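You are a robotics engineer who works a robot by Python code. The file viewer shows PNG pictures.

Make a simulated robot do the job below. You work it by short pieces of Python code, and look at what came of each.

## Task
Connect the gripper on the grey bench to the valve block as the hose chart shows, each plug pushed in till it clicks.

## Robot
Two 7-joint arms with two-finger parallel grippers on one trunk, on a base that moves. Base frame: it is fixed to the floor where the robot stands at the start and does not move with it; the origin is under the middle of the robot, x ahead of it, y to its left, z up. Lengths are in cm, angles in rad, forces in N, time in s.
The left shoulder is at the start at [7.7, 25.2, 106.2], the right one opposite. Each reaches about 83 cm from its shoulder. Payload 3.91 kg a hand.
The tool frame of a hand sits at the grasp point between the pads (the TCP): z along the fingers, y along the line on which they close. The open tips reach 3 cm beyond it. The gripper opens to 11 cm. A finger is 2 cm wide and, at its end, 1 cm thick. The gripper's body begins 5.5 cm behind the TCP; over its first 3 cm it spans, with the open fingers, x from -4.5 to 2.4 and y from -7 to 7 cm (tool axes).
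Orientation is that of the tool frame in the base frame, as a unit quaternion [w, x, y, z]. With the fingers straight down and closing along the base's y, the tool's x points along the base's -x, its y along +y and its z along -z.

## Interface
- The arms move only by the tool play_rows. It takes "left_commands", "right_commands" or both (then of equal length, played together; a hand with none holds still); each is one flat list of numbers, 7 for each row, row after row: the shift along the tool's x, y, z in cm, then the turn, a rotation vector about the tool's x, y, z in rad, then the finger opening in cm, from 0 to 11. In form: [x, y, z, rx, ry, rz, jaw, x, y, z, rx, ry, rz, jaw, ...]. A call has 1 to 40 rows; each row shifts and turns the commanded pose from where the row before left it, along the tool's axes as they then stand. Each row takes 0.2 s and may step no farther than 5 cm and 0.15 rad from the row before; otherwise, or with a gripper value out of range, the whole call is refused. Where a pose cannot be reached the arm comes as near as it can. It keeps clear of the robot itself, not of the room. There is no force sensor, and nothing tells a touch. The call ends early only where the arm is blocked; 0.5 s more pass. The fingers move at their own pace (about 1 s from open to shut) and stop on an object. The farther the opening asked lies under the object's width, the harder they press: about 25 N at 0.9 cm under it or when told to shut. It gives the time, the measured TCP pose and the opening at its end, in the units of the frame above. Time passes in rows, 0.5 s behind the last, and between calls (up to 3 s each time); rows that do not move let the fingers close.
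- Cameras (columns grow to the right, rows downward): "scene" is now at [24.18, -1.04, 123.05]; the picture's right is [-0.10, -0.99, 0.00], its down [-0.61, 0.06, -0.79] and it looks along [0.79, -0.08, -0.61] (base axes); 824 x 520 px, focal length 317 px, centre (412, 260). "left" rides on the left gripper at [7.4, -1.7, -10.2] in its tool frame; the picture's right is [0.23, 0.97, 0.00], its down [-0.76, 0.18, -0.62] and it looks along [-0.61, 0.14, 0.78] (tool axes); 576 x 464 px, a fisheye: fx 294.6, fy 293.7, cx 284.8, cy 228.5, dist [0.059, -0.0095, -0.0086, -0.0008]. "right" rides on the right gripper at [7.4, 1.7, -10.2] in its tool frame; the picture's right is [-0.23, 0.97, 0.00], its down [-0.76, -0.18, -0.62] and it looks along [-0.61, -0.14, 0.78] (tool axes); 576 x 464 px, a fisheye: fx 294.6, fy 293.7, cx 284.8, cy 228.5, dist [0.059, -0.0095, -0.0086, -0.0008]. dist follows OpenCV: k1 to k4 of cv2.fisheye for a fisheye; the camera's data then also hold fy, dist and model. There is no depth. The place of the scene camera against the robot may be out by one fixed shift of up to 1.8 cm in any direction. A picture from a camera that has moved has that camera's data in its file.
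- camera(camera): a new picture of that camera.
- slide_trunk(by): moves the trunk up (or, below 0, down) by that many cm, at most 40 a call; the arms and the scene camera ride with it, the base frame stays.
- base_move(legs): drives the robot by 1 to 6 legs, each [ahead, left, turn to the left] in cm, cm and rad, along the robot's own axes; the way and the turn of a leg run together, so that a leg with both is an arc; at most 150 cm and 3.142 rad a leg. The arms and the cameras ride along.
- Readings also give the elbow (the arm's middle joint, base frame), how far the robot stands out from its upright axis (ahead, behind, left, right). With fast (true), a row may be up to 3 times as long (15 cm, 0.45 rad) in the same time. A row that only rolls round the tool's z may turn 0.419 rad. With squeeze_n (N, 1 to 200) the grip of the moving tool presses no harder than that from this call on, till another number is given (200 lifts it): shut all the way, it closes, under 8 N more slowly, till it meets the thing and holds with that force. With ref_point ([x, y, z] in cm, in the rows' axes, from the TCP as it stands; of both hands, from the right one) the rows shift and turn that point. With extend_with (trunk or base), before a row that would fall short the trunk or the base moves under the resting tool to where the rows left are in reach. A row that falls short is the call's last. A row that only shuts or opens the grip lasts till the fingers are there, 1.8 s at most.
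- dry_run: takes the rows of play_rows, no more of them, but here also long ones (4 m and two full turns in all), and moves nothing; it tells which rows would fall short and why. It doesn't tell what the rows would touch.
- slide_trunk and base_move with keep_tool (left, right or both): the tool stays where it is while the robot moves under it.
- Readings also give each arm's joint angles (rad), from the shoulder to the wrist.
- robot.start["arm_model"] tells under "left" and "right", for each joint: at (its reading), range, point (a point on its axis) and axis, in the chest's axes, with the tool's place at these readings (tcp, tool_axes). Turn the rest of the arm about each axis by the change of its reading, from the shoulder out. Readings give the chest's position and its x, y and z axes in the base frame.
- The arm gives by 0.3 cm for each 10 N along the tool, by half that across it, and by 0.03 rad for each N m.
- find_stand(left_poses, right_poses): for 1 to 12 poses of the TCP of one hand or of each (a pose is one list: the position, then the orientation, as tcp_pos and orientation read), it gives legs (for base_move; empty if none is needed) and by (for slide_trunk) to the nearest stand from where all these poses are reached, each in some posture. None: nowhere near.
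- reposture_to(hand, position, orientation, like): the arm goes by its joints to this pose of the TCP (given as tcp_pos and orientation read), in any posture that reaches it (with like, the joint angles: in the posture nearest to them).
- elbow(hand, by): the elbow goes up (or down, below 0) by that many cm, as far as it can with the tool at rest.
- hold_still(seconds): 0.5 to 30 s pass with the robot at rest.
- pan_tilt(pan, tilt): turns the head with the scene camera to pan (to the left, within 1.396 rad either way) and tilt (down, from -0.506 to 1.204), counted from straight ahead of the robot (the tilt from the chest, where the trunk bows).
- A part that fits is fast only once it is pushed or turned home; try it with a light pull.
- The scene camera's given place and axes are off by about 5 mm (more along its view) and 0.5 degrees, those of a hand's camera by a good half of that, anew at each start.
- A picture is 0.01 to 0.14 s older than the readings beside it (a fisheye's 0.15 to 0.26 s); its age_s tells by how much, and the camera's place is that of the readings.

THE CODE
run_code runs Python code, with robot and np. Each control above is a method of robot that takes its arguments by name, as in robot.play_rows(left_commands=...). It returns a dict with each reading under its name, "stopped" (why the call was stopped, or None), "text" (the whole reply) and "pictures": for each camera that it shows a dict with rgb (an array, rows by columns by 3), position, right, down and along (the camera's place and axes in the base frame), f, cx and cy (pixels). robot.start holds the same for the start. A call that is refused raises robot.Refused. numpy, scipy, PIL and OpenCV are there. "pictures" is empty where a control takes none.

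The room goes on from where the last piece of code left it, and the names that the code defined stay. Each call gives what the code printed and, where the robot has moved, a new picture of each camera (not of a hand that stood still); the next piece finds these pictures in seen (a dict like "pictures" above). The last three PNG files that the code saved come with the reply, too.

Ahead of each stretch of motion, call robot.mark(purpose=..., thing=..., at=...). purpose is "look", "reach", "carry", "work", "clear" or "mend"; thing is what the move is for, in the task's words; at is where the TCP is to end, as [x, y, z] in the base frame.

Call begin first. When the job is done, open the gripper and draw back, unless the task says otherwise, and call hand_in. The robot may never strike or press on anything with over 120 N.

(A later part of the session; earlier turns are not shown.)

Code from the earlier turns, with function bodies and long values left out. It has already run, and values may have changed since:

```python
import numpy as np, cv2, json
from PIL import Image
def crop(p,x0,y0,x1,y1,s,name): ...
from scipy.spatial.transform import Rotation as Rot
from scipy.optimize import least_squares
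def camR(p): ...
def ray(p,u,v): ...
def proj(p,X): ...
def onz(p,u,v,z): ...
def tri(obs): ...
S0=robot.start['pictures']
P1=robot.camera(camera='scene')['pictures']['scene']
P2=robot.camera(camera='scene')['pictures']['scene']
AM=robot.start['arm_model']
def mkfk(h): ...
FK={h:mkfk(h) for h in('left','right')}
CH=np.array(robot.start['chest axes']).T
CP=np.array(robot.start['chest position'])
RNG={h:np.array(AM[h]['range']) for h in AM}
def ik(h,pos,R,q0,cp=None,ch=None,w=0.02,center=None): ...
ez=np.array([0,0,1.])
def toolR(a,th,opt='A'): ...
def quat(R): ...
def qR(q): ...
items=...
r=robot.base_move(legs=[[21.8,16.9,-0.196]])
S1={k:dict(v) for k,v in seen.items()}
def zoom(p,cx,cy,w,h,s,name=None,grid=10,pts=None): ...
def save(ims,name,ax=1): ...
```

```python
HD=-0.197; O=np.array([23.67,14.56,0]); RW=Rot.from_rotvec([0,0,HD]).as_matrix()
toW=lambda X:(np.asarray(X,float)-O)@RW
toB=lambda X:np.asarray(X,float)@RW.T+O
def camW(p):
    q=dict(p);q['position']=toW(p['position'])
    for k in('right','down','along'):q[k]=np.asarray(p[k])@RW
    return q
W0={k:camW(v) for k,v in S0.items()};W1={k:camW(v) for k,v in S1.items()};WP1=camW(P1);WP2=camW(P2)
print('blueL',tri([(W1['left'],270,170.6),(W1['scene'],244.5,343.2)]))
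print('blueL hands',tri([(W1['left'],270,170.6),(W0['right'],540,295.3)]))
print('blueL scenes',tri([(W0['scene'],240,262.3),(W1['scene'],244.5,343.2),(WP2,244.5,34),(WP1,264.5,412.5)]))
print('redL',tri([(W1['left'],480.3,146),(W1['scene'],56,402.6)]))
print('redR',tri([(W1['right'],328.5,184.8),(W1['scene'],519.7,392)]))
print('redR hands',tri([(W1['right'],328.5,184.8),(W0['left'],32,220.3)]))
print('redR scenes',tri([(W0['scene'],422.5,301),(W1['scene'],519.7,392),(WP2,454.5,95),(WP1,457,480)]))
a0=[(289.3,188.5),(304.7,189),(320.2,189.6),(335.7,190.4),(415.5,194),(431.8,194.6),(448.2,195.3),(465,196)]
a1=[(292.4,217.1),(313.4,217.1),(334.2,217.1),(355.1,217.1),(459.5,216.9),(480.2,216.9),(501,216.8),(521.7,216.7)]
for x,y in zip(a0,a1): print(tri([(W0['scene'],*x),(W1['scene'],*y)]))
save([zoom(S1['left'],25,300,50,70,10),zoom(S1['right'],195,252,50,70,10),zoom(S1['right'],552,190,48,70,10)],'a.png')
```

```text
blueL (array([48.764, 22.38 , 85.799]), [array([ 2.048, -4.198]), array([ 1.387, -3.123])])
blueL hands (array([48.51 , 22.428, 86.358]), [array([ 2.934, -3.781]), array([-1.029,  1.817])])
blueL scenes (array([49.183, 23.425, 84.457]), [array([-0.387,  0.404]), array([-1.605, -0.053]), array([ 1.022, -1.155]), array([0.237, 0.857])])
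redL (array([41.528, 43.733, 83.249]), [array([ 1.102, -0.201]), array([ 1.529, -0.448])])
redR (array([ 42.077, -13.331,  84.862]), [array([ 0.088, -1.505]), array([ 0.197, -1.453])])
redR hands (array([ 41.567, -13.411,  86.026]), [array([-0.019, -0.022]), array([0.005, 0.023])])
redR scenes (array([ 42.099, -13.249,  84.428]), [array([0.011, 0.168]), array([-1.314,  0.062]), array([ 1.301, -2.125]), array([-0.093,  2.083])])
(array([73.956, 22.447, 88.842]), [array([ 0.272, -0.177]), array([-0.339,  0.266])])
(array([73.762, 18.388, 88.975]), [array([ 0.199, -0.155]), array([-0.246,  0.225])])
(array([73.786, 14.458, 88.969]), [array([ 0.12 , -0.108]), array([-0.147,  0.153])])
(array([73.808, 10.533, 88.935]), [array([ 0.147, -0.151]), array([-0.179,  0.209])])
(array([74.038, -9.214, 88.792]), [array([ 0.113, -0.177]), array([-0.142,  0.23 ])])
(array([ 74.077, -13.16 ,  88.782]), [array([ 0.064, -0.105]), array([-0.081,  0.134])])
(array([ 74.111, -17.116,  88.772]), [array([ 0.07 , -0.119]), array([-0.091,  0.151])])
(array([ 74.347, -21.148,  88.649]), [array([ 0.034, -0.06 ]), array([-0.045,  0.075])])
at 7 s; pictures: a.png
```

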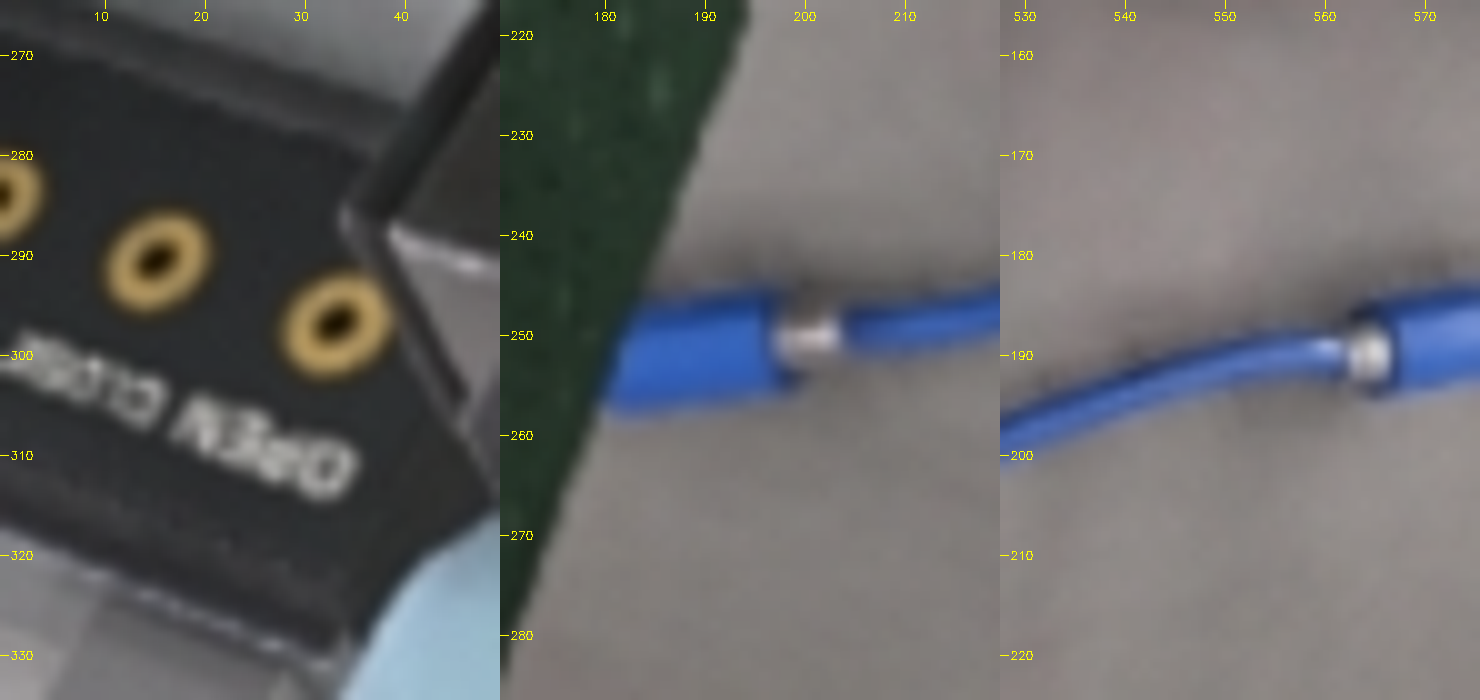

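```python
from scipy.spatial.transform import Slerp
from scipy.interpolate import PchipInterpolator
print(onz(W1['right'],196.5,250.3,85.6),onz(W0['scene'],531,285.5,84.45),onz(W0['scene'],547,287,84.45))
print([onz(W1['left'],*x,85.6) for x in [(256,167.5),(283.7,173.7),(300,177)]])
last=r
def pose(h,r=None):
    r=last if r is None else r
    return toW(r[h+'_tcp_pos']),RW.T@qR(r[h+'_orientation'])
CMD={h:pose(h) for h in('left','right')}
JAW={'left':11.,'right':11.}
def path(p0,R0,j0,wps,n,ease=True):
    # wps: list of (pos,R,jaw,time-weight); smooth curve through them, n rows
    ts=np.r_[0,np.cumsum([w[3] for w in wps])];ts/=ts[-1]
    Ps=np.array([p0]+[w[0] for w in wps]);Js=np.array([j0]+[w[2] for w in wps])
    Rs=[R0]+[w[1] for w in wps]
    s=np.arange(1,n+1)/n
    if ease: s=0.45*s+0.55*(3*s**2-2*s**3)
    s=np.clip(s,0,1)
    P=PchipInterpolator(ts,Ps)(s) if len(ts)>2 else Ps[0]+s[:,None]*(Ps[1]-Ps[0])
    RR=Slerp(ts,Rot.from_matrix(np.array(Rs)))(s).as_matrix()
    J=np.interp(s,ts,Js)
    return P,RR,J
def rows(p0,R0,P,RR,J):
    out=[]
    for p,R,j in zip(P,RR,J):
        out.append(np.r_[R0.T@(p-p0),Rot.from_matrix(R0.T@R).as_rotvec(),np.clip(j,0,11)]);p0,R0=p,R
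    return np.array(out)
def plan(n=None,vmax=4.2,wmax=0.135,nmin=2,**hands):
    for k in ([n] if n else range(nmin,81)):
        o={h:rows(*CMD[h],*path(*CMD[h],JAW[h],w,k)) for h,w in hands.items()}
        if n or all(np.linalg.norm(x[:,:3],axis=1).max()<=vmax and np.linalg.norm(x[:,3:6],axis=1).max()<=wmax for x in o.values()): return o
def dry(o):
    r=robot.dry_run(**{h+'_commands':[float(v) for v in x[:40].ravel()] for h,x in o.items()});print(len(list(o.values())[0]),'rows:',r['text'])
def report(hs=('left','right')):
    for h in hs:
        p,R=pose(h);print(h,p,'err',p-CMD[h][0],'rot',Rot.from_matrix(R@CMD[h][1].T).as_rotvec(),'w',last[h+'_grip_width'],last[h+'_joint angles'])
def play(o,**kw):
    global last
    n=len(list(o.values())[0])
    for i in range(0,n,40):
        last=robot.play_rows(**{h+'_commands':[float(v) for v in x[i:i+40].ravel()] for h,x in o.items()},**kw)
        for h,x in o.items():
            p,R=CMD[h]
            for w in x[i:i+40]: p=p+R@w[:3];R=R@Rot.from_rotvec(w[3:6]).as_matrix()
            CMD[h]=(p,R);JAW[h]=float(x[i:i+40][-1,6])
        if last['stopped']: print('STOPPED',last['stopped'],last['text']);break
    print('t',last['time_s'],'n',n);report(o.keys())
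    return last
LOG=[]
def snap(*cs,tag=''):
    out={}
    for c in cs:
        rr=robot.camera(camera=c);p=camW(rr['pictures'][c]);p['cam']=c;p['tag']=tag
        if c!='scene': p['tcp']=pose(c)
        LOG.append(p);out[c]=p
    return out
TH=0.42;TIP=2.8
def gpose(g,a,th=None):
    R=toolR(a,TH if th is None else th);return np.asarray(g,float)-TIP*R[:,2],R
def mark(purpose,thing,p): robot.mark(purpose=purpose,thing=thing,at=[float(round(x,1)) for x in toB(p)])
pl,Rl=gpose((48.8,22.5,85.6),(0,1,0));pr,Rr=gpose((47,-32.3,85.6),(0,-1,0))
o=plan(left=[(pl+[0,0,9],Rl,4.5,1)],right=[(pr+[0,0,9],Rr,4.5,1)]);dry(o)
o2=plan(left=[(pl+[0,0,9],Rl,4.5,1),(pl,Rl,4.5,.3)],right=[(pr+[0,0,9],Rr,4.5,1),(pr,Rr,4.5,.3)]);dry(o2)
```

```text
[ 47.607 -31.657  85.6  ] [ 47.937 -32.48   84.45 ] [ 47.806 -35.262  84.45 ]
[array([49.297, 20.971, 85.6  ]), array([49.365, 23.606, 85.6  ]), array([49.357, 25.173, 85.6  ])]
Traceback (most recent call last):
  File "code10", line 63, in <module>
    o=plan(left=[(pl+[0,0,9],Rl,4.5,1)],right=[(pr+[0,0,9],Rr,4.5,1)]);dry(o)
  File "code10", line 31, in plan
    o={h:rows(*CMD[h],*path(*CMD[h],JAW[h],w,k)) for h,w in hands.items()}
                       ~~~~^^^^^^^^^^^^^^^^^^^^
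  File "code10", line 14, in path
    ts=np.r_[0,np.cumsum([w[3] for w in wps])];ts/=ts[-1]
                                               ^^^^^^^^^^
numpy._core._exceptions._UFuncOutputCastingError: Cannot cast ufunc 'divide' output from dtype('float64') to dtype('int64') with casting rule 'same_kind'
at 7 s; pictures: none, as the robot has not moved
```

```python
def path(p0,R0,j0,wps,n,ease=True):
    ts=np.r_[0.,np.cumsum([float(w[3]) for w in wps])];ts=ts/ts[-1]
    Ps=np.array([p0]+[w[0] for w in wps],float);Js=np.array([j0]+[w[2] for w in wps],float)
    Rs=[R0]+[w[1] for w in wps]
    s=np.arange(1,n+1)/n
    if ease: s=0.45*s+0.55*(3*s**2-2*s**3)
    s=np.clip(s,0,1)
    P=PchipInterpolator(ts,Ps)(s) if len(ts)>2 else Ps[0]+s[:,None]*(Ps[1]-Ps[0])
    RR=Slerp(ts,Rot.from_matrix(np.array(Rs)))(s).as_matrix()
    J=np.interp(s,ts,Js)
    return P,RR,J
pl,Rl=gpose((49.1,22.4,85.6),(0,1,0));pr,Rr=gpose((47.6,-32.8,85.6),(0,-1,0))
o=plan(left=[(pl+[0,0,9],Rl,4.5,1)],right=[(pr+[0,0,9],Rr,4.5,1)]);dry(o)
o2=plan(left=[(pl+[0,0,9],Rl,4.5,1),(pl,Rl,4.5,.3)],right=[(pr+[0,0,9],Rr,4.5,1),(pr,Rr,4.5,.3)]);dry(o2)
```

```text
16 rows: every row is in reach
20 rows: every row is in reach
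at 7 s; pictures: scene
```

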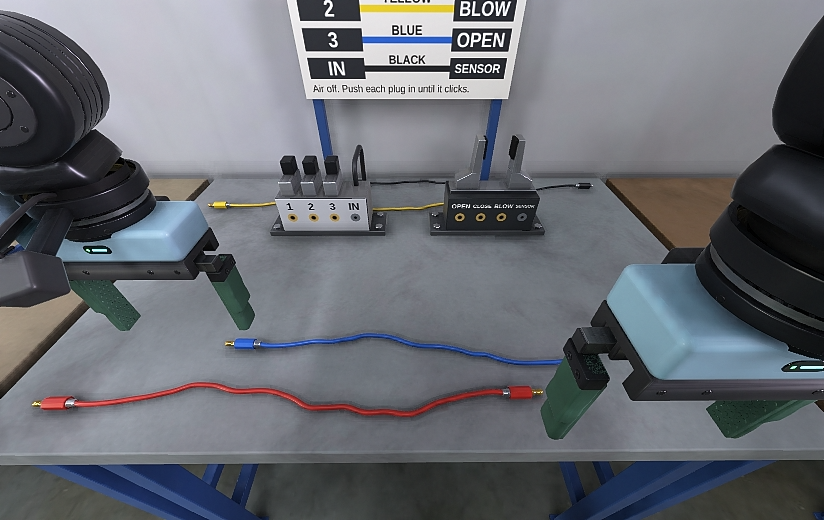

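```python
mark("reach","blue hose plugs",pl)
play(o)
A1=snap('left','right',tag='blue9')
save([zoom(A1[c],*proj(A1[c],g),120,120,6,pts=proj(A1[c],g)) for c,g in(('left',(49.1,22.4,85.6)),('right',(47.6,-32.8,85.6)))],'a.png')
```

```text
t 10.6 n 16
left [49.192 21.096 97.16 ] err [ 0.092 -0.162  0.003] rot [ 0.004 -0.001 -0.   ] w 4.49 [2.546, 0.571, -1.854, 1.819, 1.73, -1.833, 2.737]
right [ 47.755 -31.635  97.1  ] err [ 0.155  0.023 -0.057] rot [0.002 0.002 0.002] w 4.5 [2.539, 0.866, -1.834, 1.939, -1.532, 1.885, -0.574]
at 11 s; pictures: scene, right, left, a.png
```

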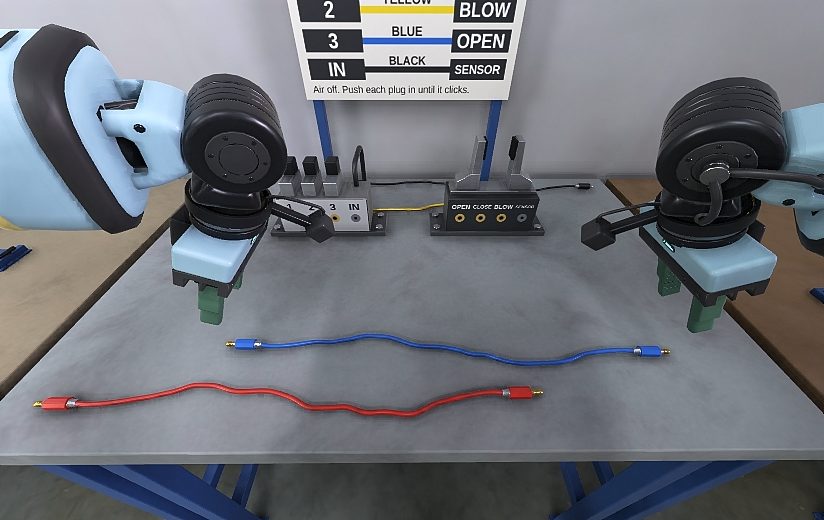

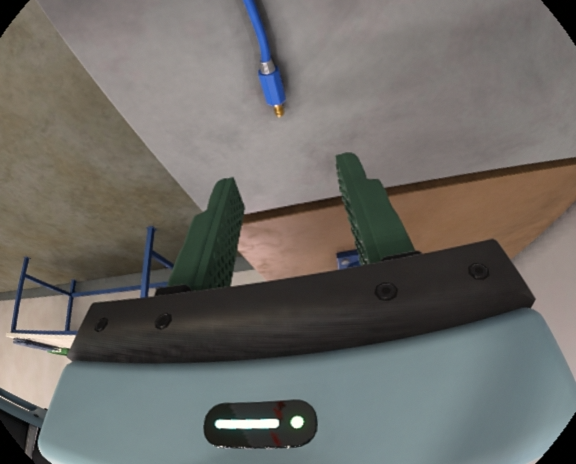

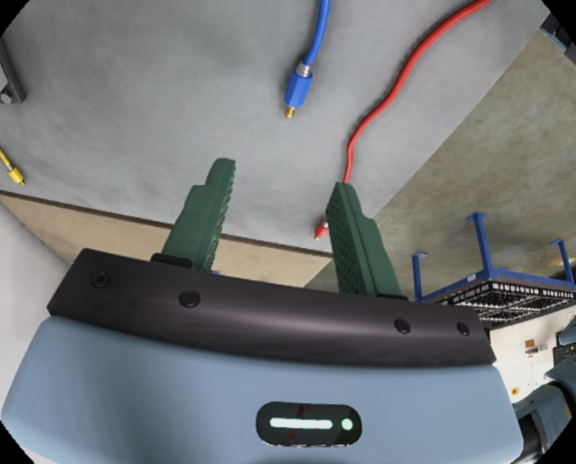

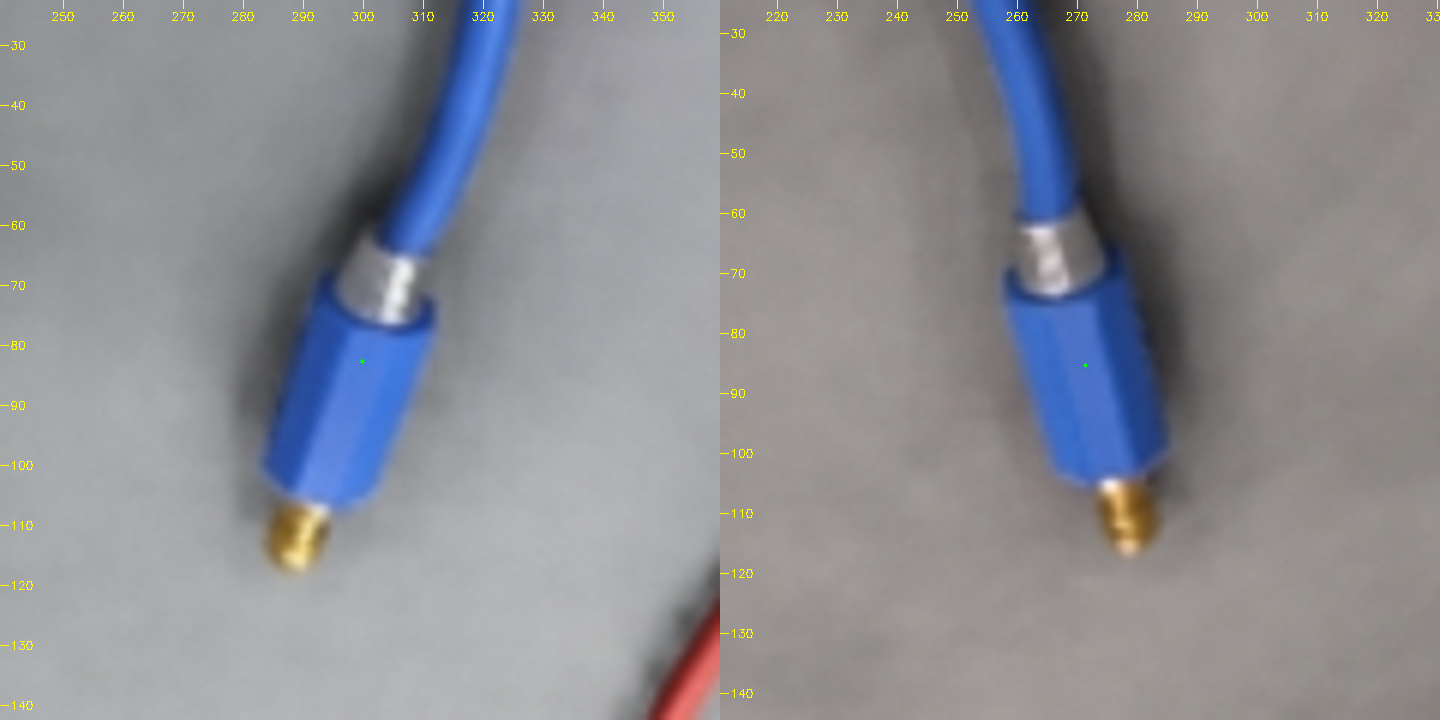

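```python
o=plan(vmax=2.5,left=[(pl+[0.1,0.1,3.0],Rl,3.6,1)],right=[(pr+[0,0,3.0],Rr,3.6,1)])
play(o)
A2=snap('left','right',tag='blue3')
save([zoom(A2[c],*proj(A2[c],g),120,120,6,pts=proj(A2[c],g)) for c,g in(('left',(49.1,22.4,85.6)),('right',(47.6,-32.8,85.6)))],'a.png')
```

```text
t 11.7 n 3
left [49.236 21.391 91.19 ] err [0.036 0.032 0.033] rot [0.001 0.001 0.003] w 3.63 [2.468, 0.567, -1.918, 1.847, 1.653, -1.738, 2.782]
right [ 47.687 -31.903  91.19 ] err [ 0.087 -0.245  0.033] rot [ 0.  0. -0.] w 3.61 [2.461, 0.874, -1.908, 1.97, -1.62, 1.782, -0.531]
at 12 s; pictures: scene, right, left, a.png
```

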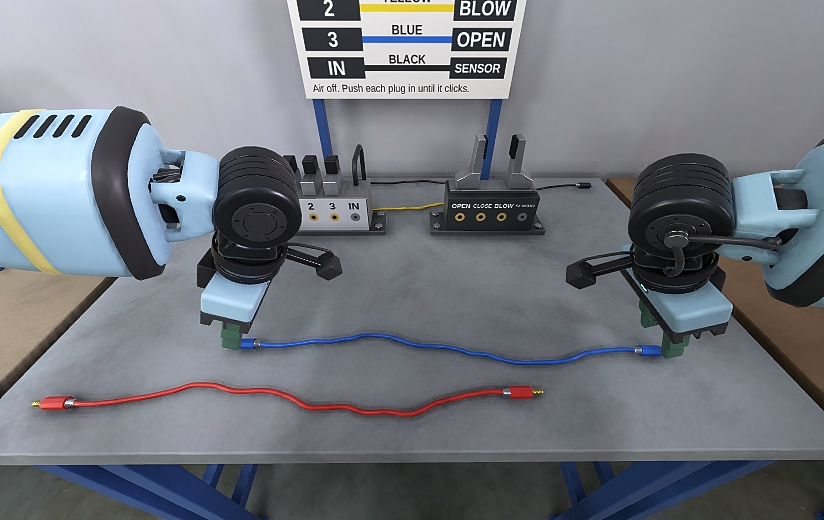

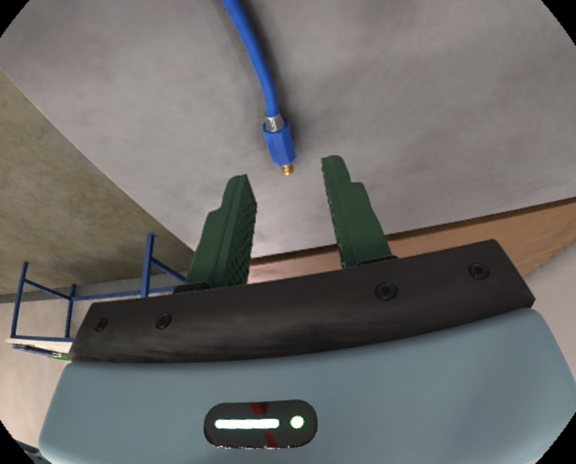

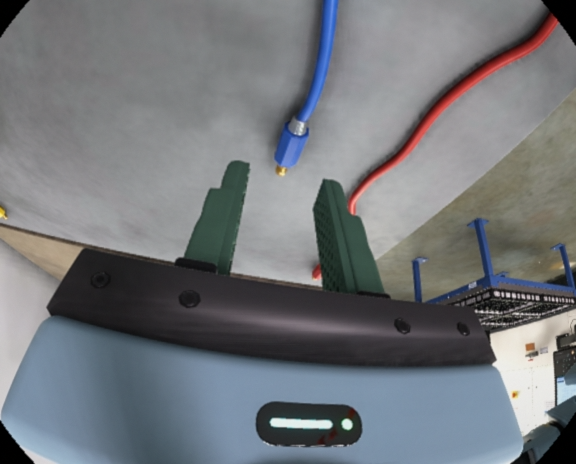

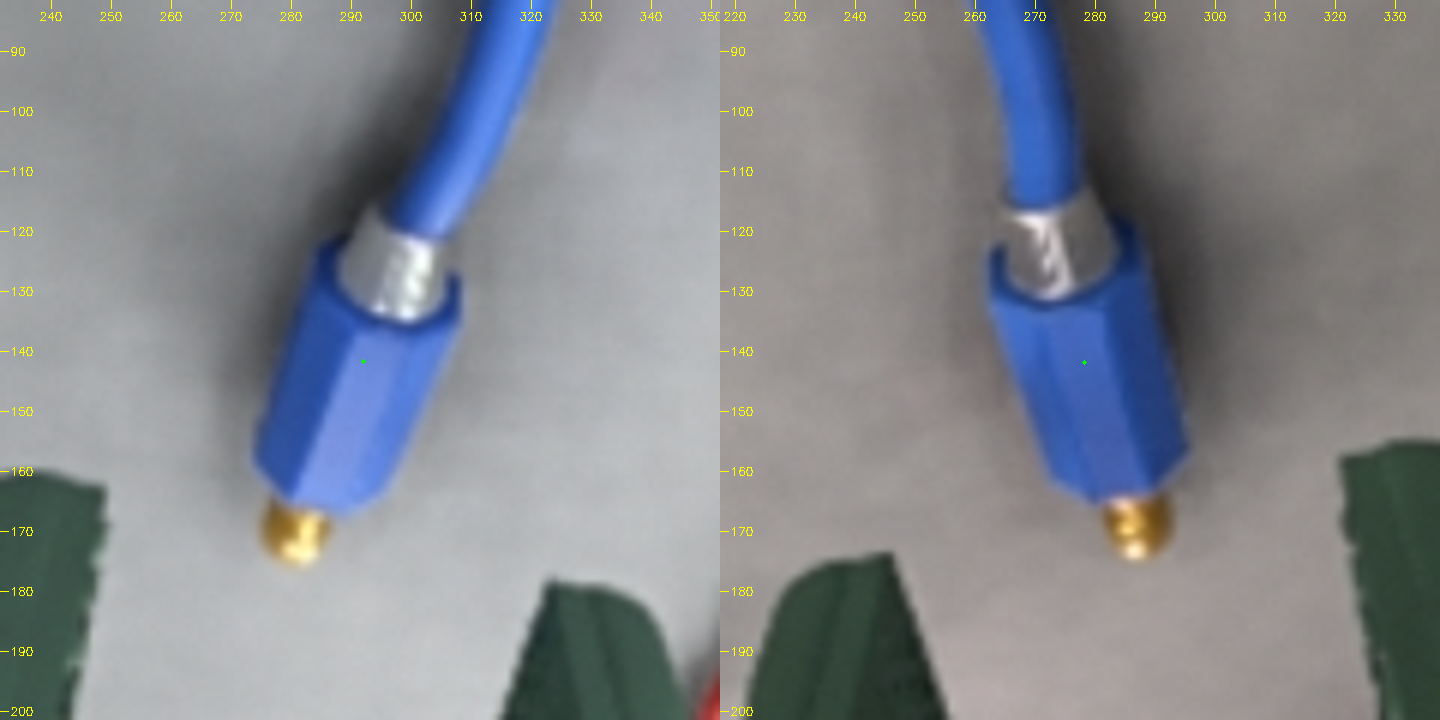

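```python
from scipy.spatial import ConvexHull
from scipy.ndimage import map_coordinates
rr=robot.camera(camera='left');print(rr.keys());print(rr['text'])
def axR(yaw,pitch,roll):  # columns: axis, left, up
    return Rot.from_euler('ZYX',[yaw,-pitch,roll]).as_matrix()
def octv(L,w):
    a=np.pi/8+np.arange(8)*np.pi/4;r=w/2/np.cos(np.pi/8)
    return np.array([[x,r*np.cos(t),r*np.sin(t)] for x in(-L/2,L/2) for t in a])
def edgefind(p,pt,n,rad=3.5):
    s=np.arange(-rad,rad+.01,.25);xy=pt+s[:,None]*n
    im=p.setdefault('f32',p['rgb'].astype(np.float32))
    pr=np.stack([map_coordinates(im[...,c],[xy[:,1],xy[:,0]],order=1,mode='nearest') for c in range(3)],1)
    g=np.linalg.norm(np.gradient(pr,axis=0),axis=1);g=np.convolve(g,np.ones(5)/5,'same')
    i=np.argmax(g*np.exp(-(s/(1.6*rad))**2))
    lo,hi=max(i-6,0),min(i+7,len(s));ww=np.maximum(g[lo:hi]-0.5*g[i],0)
    return pt+n*(s[lo:hi]@ww/max(ww.sum(),1e-9)),g[i]
def sil(p,c,R,L,w,skiprear=True):
    V=octv(L,w);uv=proj(p,c+V@R.T);h=ConvexHull(uv).vertices;out=[]
    cen=uv.mean(0)
    for i,j in zip(h,np.roll(h,-1)):
        if skiprear and i<8 and j<8: continue
        d=uv[j]-uv[i];l=np.linalg.norm(d)
        if l<2.5: continue
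        n=np.array([d[1],-d[0]])/l
        if n@(uv[i]-cen)<0:n=-n
        for t in np.linspace(0,1,max(int(l/1.5),2)+2)[1:-1]:
            X=V[i]*(1-t)+V[j]*t;out.append((X/[L,w,w],n))
    return out
def ringpts(p,c,R,x,r,span=1.0,n=11):
    # arc of a circle on the plug axis that faces the camera
    d=R.T@(p['position']-c);a0=np.arctan2(d[2],d[1]);out=[]
    for t in a0+np.linspace(-span,span,n):
        X=np.array([x,r*np.cos(t),r*np.sin(t)]);X2=np.array([x,r*np.cos(t+.02),r*np.sin(t+.02)])
        u,u2=proj(p,c+R@X),proj(p,c+R@X2);d2=u2-u;nn=np.array([d2[1],-d2[0]]);nn/=np.linalg.norm(nn)
        out.append((t,nn))
    return out
DIM=dict(L=2.7,w=1.4,rf=0.5,lf=0.8,rh=0.3)
def fitplug(views,c,yaw,pitch=0.,roll=0.,free=('x','y','z','yaw'),dim=None,it=5,rad=4,prior=None,rings=True,mask=None,verbose=True):
    D=dict(DIM if dim is None else dim);D.update(x=c[0],y=c[1],z=c[2],yaw=yaw,pitch=pitch,roll=roll)
    def un(D): return np.array([D['x'],D['y'],D['z']]),axR(D['yaw'],D['pitch'],D['roll'])
    def mp(D,k,a):
        if k=='s':return a*[D['L'],D['w'],D['w']]
        if k=='f':return np.array([-D['L']/2,D['rf']*np.cos(a),D['rf']*np.sin(a)])
        if k=='h':return np.array([-D['L']/2-D['lf'],D['rh']*np.cos(a),D['rh']*np.sin(a)])
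    for k in range(it):
        c,R=un(D);obs=[];rd=rad if k<2 else 2.0
        for vi,p in enumerate(views):
            L_=[('s',X,n) for X,n in sil(p,c,R,D['L'],D['w'])]
            behind=(R.T@(p['position']-c))[0]<-4
            if rings and behind:
                L_+=[('h',t,n) for t,n in ringpts(p,c,R,-D['L']/2-D['lf'],D['rh'],.8,7)]
                if k>=1:L_+=[('f',t,n) for t,n in ringpts(p,c,R,-D['L']/2,D['rf'],1.0,11)]
            for kk,a,n in L_:
                if mask and not mask(kk,a):continue
                e,g=edgefind(p,proj(p,c+R@mp(D,kk,a)),n,rd if kk!='f' else 1.75)
                if g>1.5:obs.append((vi,kk,a,n,e))
        def f(x):
            E=dict(D);E.update(zip(free,x));c,R=un(E);res=[]
            for vi,p in enumerate(views):
                ob=[o_ for o_ in obs if o_[0]==vi]
                if not ob:continue
                uv=proj(p,c+np.array([mp(E,o_[1],o_[2]) for o_ in ob])@R.T)
                res+=list(((uv-np.array([o_[4] for o_ in ob]))*np.array([o_[3] for o_ in ob])).sum(1))
            if prior: res+=[(E[kk]-m)/sd for kk,(m,sd) in prior.items()]
            return np.array(res)
        s=least_squares(f,[D[kk] for kk in free],loss='soft_l1',f_scale=.4);D.update(zip(free,s.x))
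    if verbose:print({kk:round(float(D[kk]),3) for kk in free},'rms',np.sqrt(np.mean(s.fun**2)).round(2),len(obs))
    D['c'],D['R']=un(D);D['obs']=obs
    return D
def showfit(views,D,s=7,w=80):
    ims=[]
    for vi,p in enumerate(views):
        cc=proj(p,D['c']);im=zoom(p,*cc,w,w,s);x0,y0=int(round(cc[0]-w/2)),int(round(cc[1]-w/2))
        T=lambda X:tuple(int(v) for v in (proj(p,D['c']+D['R']@X)-[x0,y0]+.5)*s)
        V=octv(D['L'],D['w'])
        for i in range(8):
            for a,b in((i,(i+1)%8),(8+i,8+(i+1)%8),(i,i+8)):cv2.line(im,T(V[a]),T(V[b]),(255,255,255),1)
        cv2.circle(im,T(np.array([D['L']/2+D.get('ls',1.6),0,0])),3,(255,0,255),-1)
        for o_ in D['obs']:
            if o_[0]==vi:cv2.circle(im,tuple(int(v) for v in (o_[4]-[x0,y0]+.5)*s),2,(0,255,0),-1)
        ims.append(im)
    return np.concatenate(ims,1)
fr=('x','y','z','yaw','L','w','rf','lf','rh','roll')
vl=[A1['left'],A2['left']];vr=[A1['right'],A2['right']]
DL=fitplug(vl,(49.2,22.6,85.5),np.pi/2,free=fr,it=7,rad=5);DR=fitplug(vr,(47.6,-32.9,85.5),-np.pi/2,free=fr,it=7,rad=5)
save([showfit(vl,DL),showfit(vr,DR)],'a.png',0)
```

```text
dict_keys(['stopped', 'text', 'taken', 'pictures'])
taken
{'x': 48.927, 'y': 18.256, 'z': 85.091, 'yaw': 1.542, 'L': 12.52, 'w': 1.384, 'rf': 17.384, 'lf': -9.131, 'rh': 0.106, 'roll': 0.088} rms 0.74 421
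{'x': 47.679, 'y': -32.192, 'z': 85.538, 'yaw': -1.628, 'L': 3.819, 'w': 1.391, 'rf': 1310.329, 'lf': -0.398, 'rh': 0.305, 'roll': -0.158} rms 0.56 214
at 12 s; pictures: a.png
```

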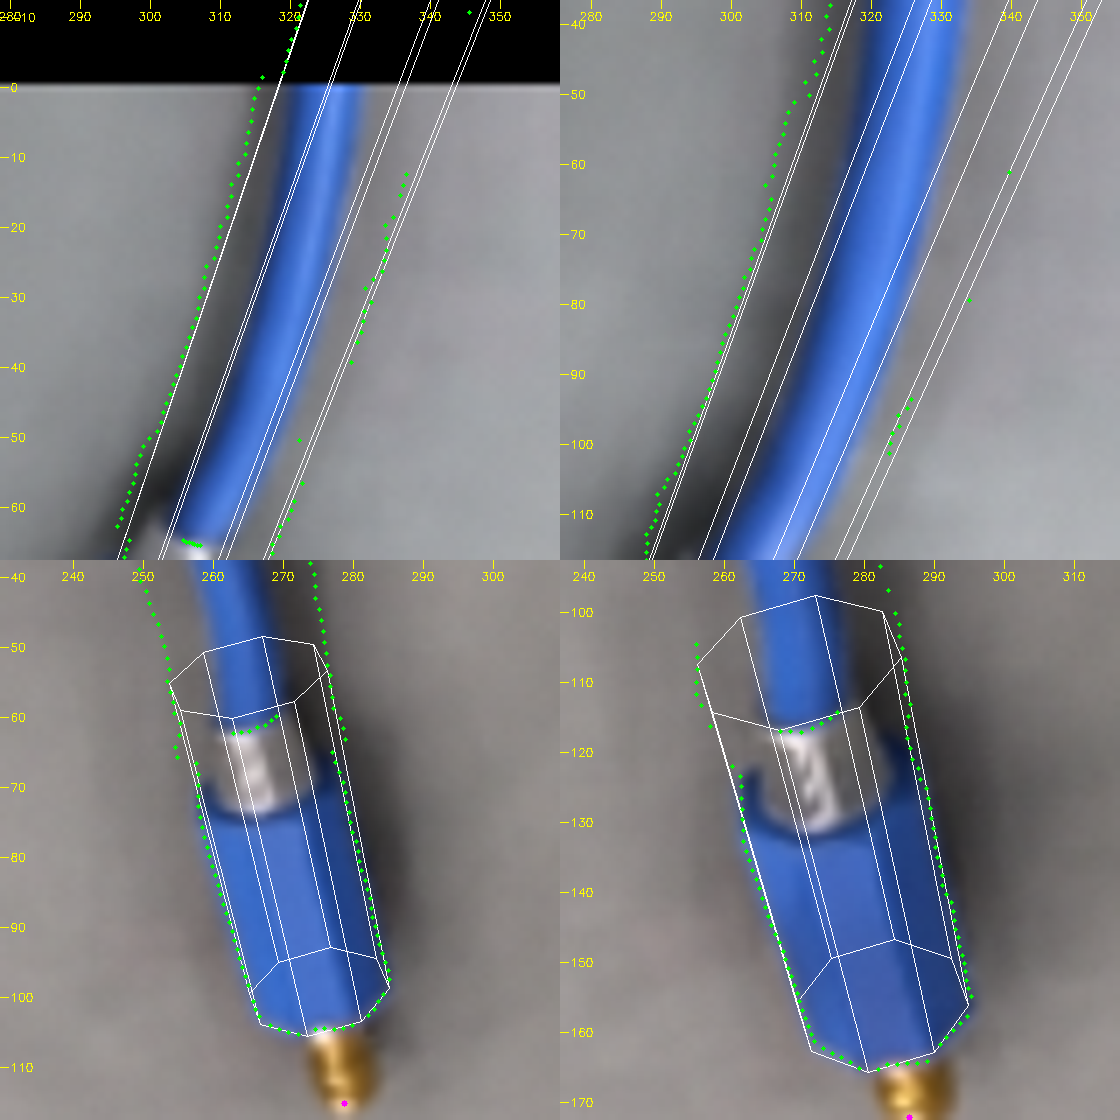

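```python
pri=dict(L=(2.7,.1),lf=(.8,.1),rf=(.5,.05),rh=(.3,.02),roll=(0,.1))
fr=('x','y','z','yaw','L','w','rf','lf','rh','roll')
DL=fitplug(vl,(49.2,22.6,85.5),np.pi/2,free=fr[:4],it=4,rad=5);DR=fitplug(vr,(47.6,-32.9,85.5),-np.pi/2,free=fr[:4],it=4,rad=5)
DL=fitplug(vl,DL['c'],DL['yaw'],free=fr,it=5,rad=2.5,prior=pri);DR=fitplug(vr,DR['c'],DR['yaw'],free=fr,it=5,rad=2.5,prior=pri)
save([showfit(vl,DL),showfit(vr,DR)],'a.png',0)
for h,A in(('left',A2),('right',A2)):
    p=A[h];t,R=pose(h);print(h,R.T@(p['position']-t),R.T@camR(p))
```

```text
{'x': 49.071, 'y': 23.198, 'z': 85.04, 'yaw': 1.537} rms 0.42 153
{'x': 47.63, 'y': -32.955, 'z': 85.366, 'yaw': -1.589} rms 0.39 156
{'x': 49.068, 'y': 23.237, 'z': 85.009, 'yaw': 1.538, 'L': 2.716, 'w': 1.4, 'rf': 0.498, 'lf': 0.823, 'rh': 0.298, 'roll': 0.022} rms 0.41 153
{'x': 47.65, 'y': -32.807, 'z': 85.52, 'yaw': -1.588, 'L': 2.641, 'w': 1.371, 'rf': 0.528, 'lf': 0.784, 'rh': 0.301, 'roll': 0.01} rms 0.29 156
left [  7.355  -1.671 -10.175] [[ 0.227 -0.761 -0.607]
 [ 0.974  0.178  0.141]
 [ 0.001 -0.623  0.782]]
right [  7.463   1.694 -10.206] [[-0.225 -0.762 -0.607]
 [ 0.974 -0.176 -0.141]
 [ 0.001 -0.623  0.782]]
at 12 s; pictures: a.png
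```

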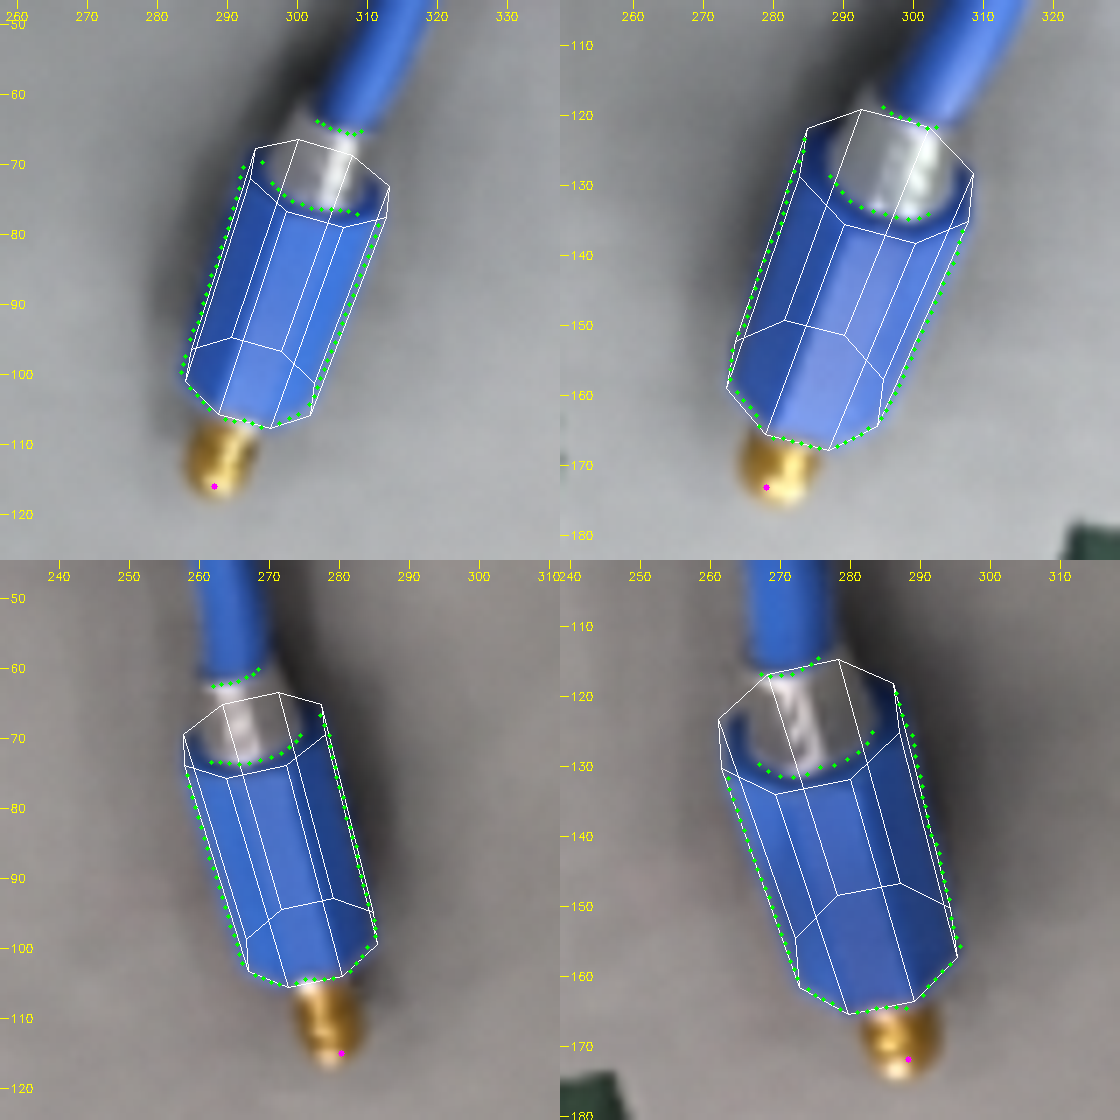

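```python
def toolcam(h):
    s=1 if h=='left' else -1
    p=dict(A2[h]);t,R=pose(h)
    M=R.T@camR(p)
    p['position']=np.array([7.4,-1.7*s,-10.2]);p['right'],p['down'],p['along']=M.T
    p.pop('f32',None);return p
TC={h:toolcam(h) for h in('left','right')}
ims=[]
for h in('left','right'):
    row=[]
    for P_,w in((W1[h],11.0),(A2[h],3.62)):
        for sg in(-1,1):
            pts=proj(TC[h],np.array([[x,sg*(w/2+d),z] for x,z in((1,3),(-1,3),(1,1),(-1,1)) for d in(0,1)]))
            row.append(zoom(P_,*pts.mean(0),56,66,7,pts=pts))
    ims.append(np.concatenate(row,1))
save(ims,'a.png',0)
```

```text
at 12 s; pictures: a.png
```

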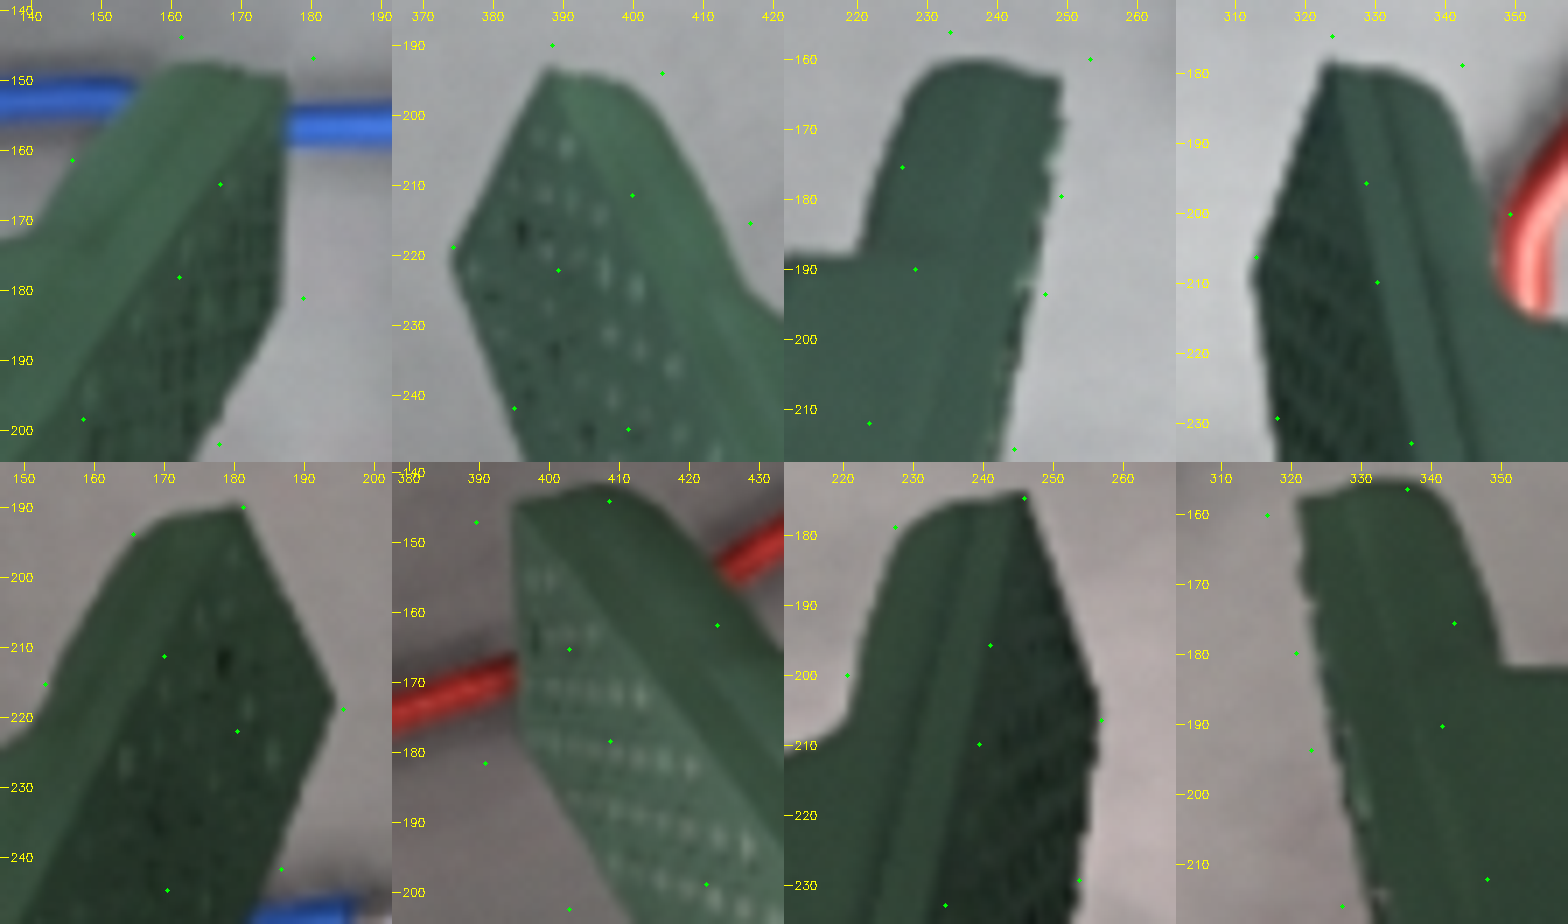

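```python
FO={'left':[(11.01,-1,1,176.8,149.3),(11.01,-1,-1,175.5,182.5),(11.01,1,1,387.7,193.2),(11.01,1,-1,373.3,221),(3.63,-1,1,249.4,162.4),(3.63,1,1,323.2,178.2),(3.63,1,-1,312.2,208.5)],
'right':[(11.,-1,1,181.3,189.8),(11.,-1,-1,194.7,218),(11.,1,1,394.7,144.7),(11.,1,-1,396,178.5),(3.61,-1,1,246,173.5),(3.61,-1,-1,256.7,204),(3.61,1,1,320.8,157.7)]}
def corr(p,x):  # x: shift (camera axes) and turn (camera axes)
    q=dict(p);M=camR(p);q['position']=p['position']+M@x[:3];M=M@Rot.from_rotvec(x[3:6]).as_matrix();q['right'],q['down'],q['along']=M.T;return q
def fres(xl,xr,dl,hw):
    res=[]
    for h,x in(('left',xl),('right',xr)):
        c=corr(TC[h],x)
        for w,sg,sx,u,v in FO[h]: res+=list((proj(c,[sx*hw,sg*(w/2+dl),3.])-[u,v])/0.5)
    return res
def f(x): return np.r_[fres(x[:6],x[6:12],x[12],x[13]),x[:3]/.25,x[6:9]/.25,x[3:6]/.004,x[9:12]/.004]
s=least_squares(f,np.r_[np.zeros(13),1.]);print(s.x,s.fun)
CAL={'left':s.x[:6].copy(),'right':s.x[6:12].copy()}
for h in CAL:print(h,camR(TC[h])@CAL[h][:3])
cc=lambda p,h:corr(p,CAL[h])
vl=[cc(A1['left'],'left'),cc(A2['left'],'left')];vr=[cc(A1['right'],'right'),cc(A2['right'],'right')]
DL=fitplug(vl,DL['c']+camR(vl[0])@CAL['left'][:3],DL['yaw'],free=fr,it=5,rad=3,prior=pri);DR=fitplug(vr,DR['c']+camR(vr[0])@CAL['right'][:3],DR['yaw'],free=fr,it=5,rad=3,prior=pri)
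print(tri([(cc(W1['left'],'left'),270,170.6),(vl[1],*proj(vl[1],DL['c']))]))
print(tri([(cc(W1['right'],'right'),196.5,250.3),(vr[1],*proj(vr[1],DR['c']-DR['R'][:,0]*1.33))]))
print(tri([(cc(W1['right'],'right'),328.5,184.8),(cc(W0['left'],'left'),32,220.3)]))
print(tri([(cc(W1['left'],'left'),270,170.6),(cc(W0['right'],'right'),540,295.3)]))
```

```text
[ 0.097 -0.103 -0.051  0.001  0.001 -0.002 -0.092  0.067  0.211 -0.    -0.002  0.003  0.087  0.969] [-0.128  0.224  0.068 -0.116 -0.561  0.125  0.581 -0.05  -0.324  0.298 -0.09  -0.304  0.583 -0.244 -0.939 -1.049  0.328 -0.767 -0.161 -0.062 -0.389 -0.086
  0.295  0.21   0.524  1.352  0.204  0.363  0.389 -0.412 -0.203 -0.37   0.269  0.846  0.163  0.343 -0.549 -0.052 -0.415  0.844]
left [0.131 0.069 0.025]
right [-0.159 -0.132  0.123]
{'x': 48.994, 'y': 23.099, 'z': 84.941, 'yaw': 1.54, 'L': 2.712, 'w': 1.397, 'rf': 0.497, 'lf': 0.822, 'rh': 0.298, 'roll': 0.019} rms 0.43 153
{'x': 47.513, 'y': -33.0, 'z': 85.476, 'yaw': -1.591, 'L': 2.637, 'w': 1.374, 'rf': 0.526, 'lf': 0.786, 'rh': 0.3, 'roll': 0.007} rms 0.25 156
(array([49.115, 22.373, 85.669]), [array([-0.059, -0.164]), array([-0.252,  0.137])])
(array([ 47.564, -31.688,  85.581]), [array([ 0.458, -0.444]), array([0.672, 1.438])])
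(array([ 41.854, -13.582,  85.701]), [array([-0.079, -0.093]), array([0.02 , 0.098])])
(array([48.74 , 22.418, 86.126]), [array([ 1.054, -1.338]), array([-0.371,  0.654])])
at 12 s; pictures: none, as the robot has not moved
```

```python
A3=snap('left','right',tag='blue3b')
for h in('left','right'):
    print(h,A2[h]['position'],A3[h]['position'],A2[h]['age_s'],A3[h]['age_s'],A2[h]['along'],A3[h]['along'])
DIM=dict(L=2.65,w=1.38,rf=.525,lf=.79,rh=.3)
for h,D in(('left',DL),('right',DR)):
    for A in(A1,A2,A3):
        p=cc(A[h],h);E=fitplug([p],D['c'],D['yaw'],free=('x','y','z','yaw'),it=4,rad=3);print('   px',proj(p,E['c']),'at z85.6',onz(p,*proj(p,E['c']),85.6))
```

```text
left [50.945 10.525 97.47 ] [50.945 10.525 97.47 ] 0.22 0.22 [-0.144  0.873 -0.465] [-0.144  0.873 -0.465]
right [ 49.382 -20.929  97.47 ] [ 49.382 -20.929  97.47 ] 0.188 0.188 [-0.141 -0.873 -0.467] [-0.141 -0.873 -0.467]
{'x': 49.079, 'y': 22.811, 'z': 85.345, 'yaw': 1.541} rms 0.2 73
   px [297.604  87.121] at z85.6 [49.104 22.634 85.6  ]
{'x': 49.007, 'y': 22.805, 'z': 85.187, 'yaw': 1.542} rms 0.27 80
   px [290.688 143.826] at z85.6 [49.07  22.386 85.6  ]
{'x': 49.006, 'y': 22.806, 'z': 85.185, 'yaw': 1.542} rms 0.27 80
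   px [290.692 143.813] at z85.6 [49.07  22.385 85.6  ]
{'x': 47.487, 'y': -33.062, 'z': 85.379, 'yaw': -1.592} rms 0.17 74
   px [271.629  84.779] at z85.6 [ 47.509 -32.912  85.6  ]
{'x': 47.515, 'y': -33.051, 'z': 85.431, 'yaw': -1.591} rms 0.21 82
   px [279.245 140.927] at z85.6 [ 47.54  -32.882  85.6  ]
{'x': 47.515, 'y': -33.05, 'z': 85.431, 'yaw': -1.591} rms 0.21 82
   px [279.24  140.922] at z85.6 [ 47.539 -32.882  85.6  ]
at 12 s; pictures: none, as the robot has not moved
```

```python
ZP=85.58
def av(yaw,pitch=0): return np.array([np.cos(yaw)*np.cos(pitch),np.sin(yaw)*np.cos(pitch),np.sin(pitch)])
pl,Rl=gpose(np.array([49.07,22.42,ZP])-0.15*av(1.542),av(1.542));pr,Rr=gpose(np.array([47.54,-32.9,ZP])-0.15*av(-1.591),av(-1.591))
o=plan(n=3,left=[(pl,Rl,2.8,1)],right=[(pr,Rr,2.8,1)])
play(o)
A4=snap('left','right',tag='blue0')
for h,c,y in(('left',(49.07,22.42,ZP),1.542),('right',(47.54,-32.9,ZP),-1.591)):
    p=cc(A4[h],h);E=fitplug([p],c,y,free=('x','y','z','yaw'),it=4,rad=3);print('   at z',onz(p,*proj(p,E['c']),ZP))
    A4[h]['im']=showfit([p],E,7,100)
save([A4['left']['im'],A4['right']['im']],'a.png')
```

```text
t 12.7 n 3
left [49.075 21.328 88.27 ] err [0.042 0.199 0.133] rot [0.004 0.001 0.006] w 2.8 [2.414, 0.562, -1.939, 1.861, 1.595, -1.698, 2.791]
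right [ 47.759 -31.807  88.2  ] err [ 0.193 -0.199  0.063] rot [ 0.001  0.003 -0.002] w 2.8 [2.402, 0.866, -1.925, 1.965, -1.663, 1.742, -0.49]
{'x': 49.081, 'y': 22.753, 'z': 85.438, 'yaw': 1.549} rms 0.31 79
   at z [49.105 22.553 85.58 ]
{'x': 47.426, 'y': -32.906, 'z': 85.674, 'yaw': -1.598} rms 0.37 84
   at z [ 47.405 -33.032  85.58 ]
at 13 s; pictures: scene, right, left, a.png
```

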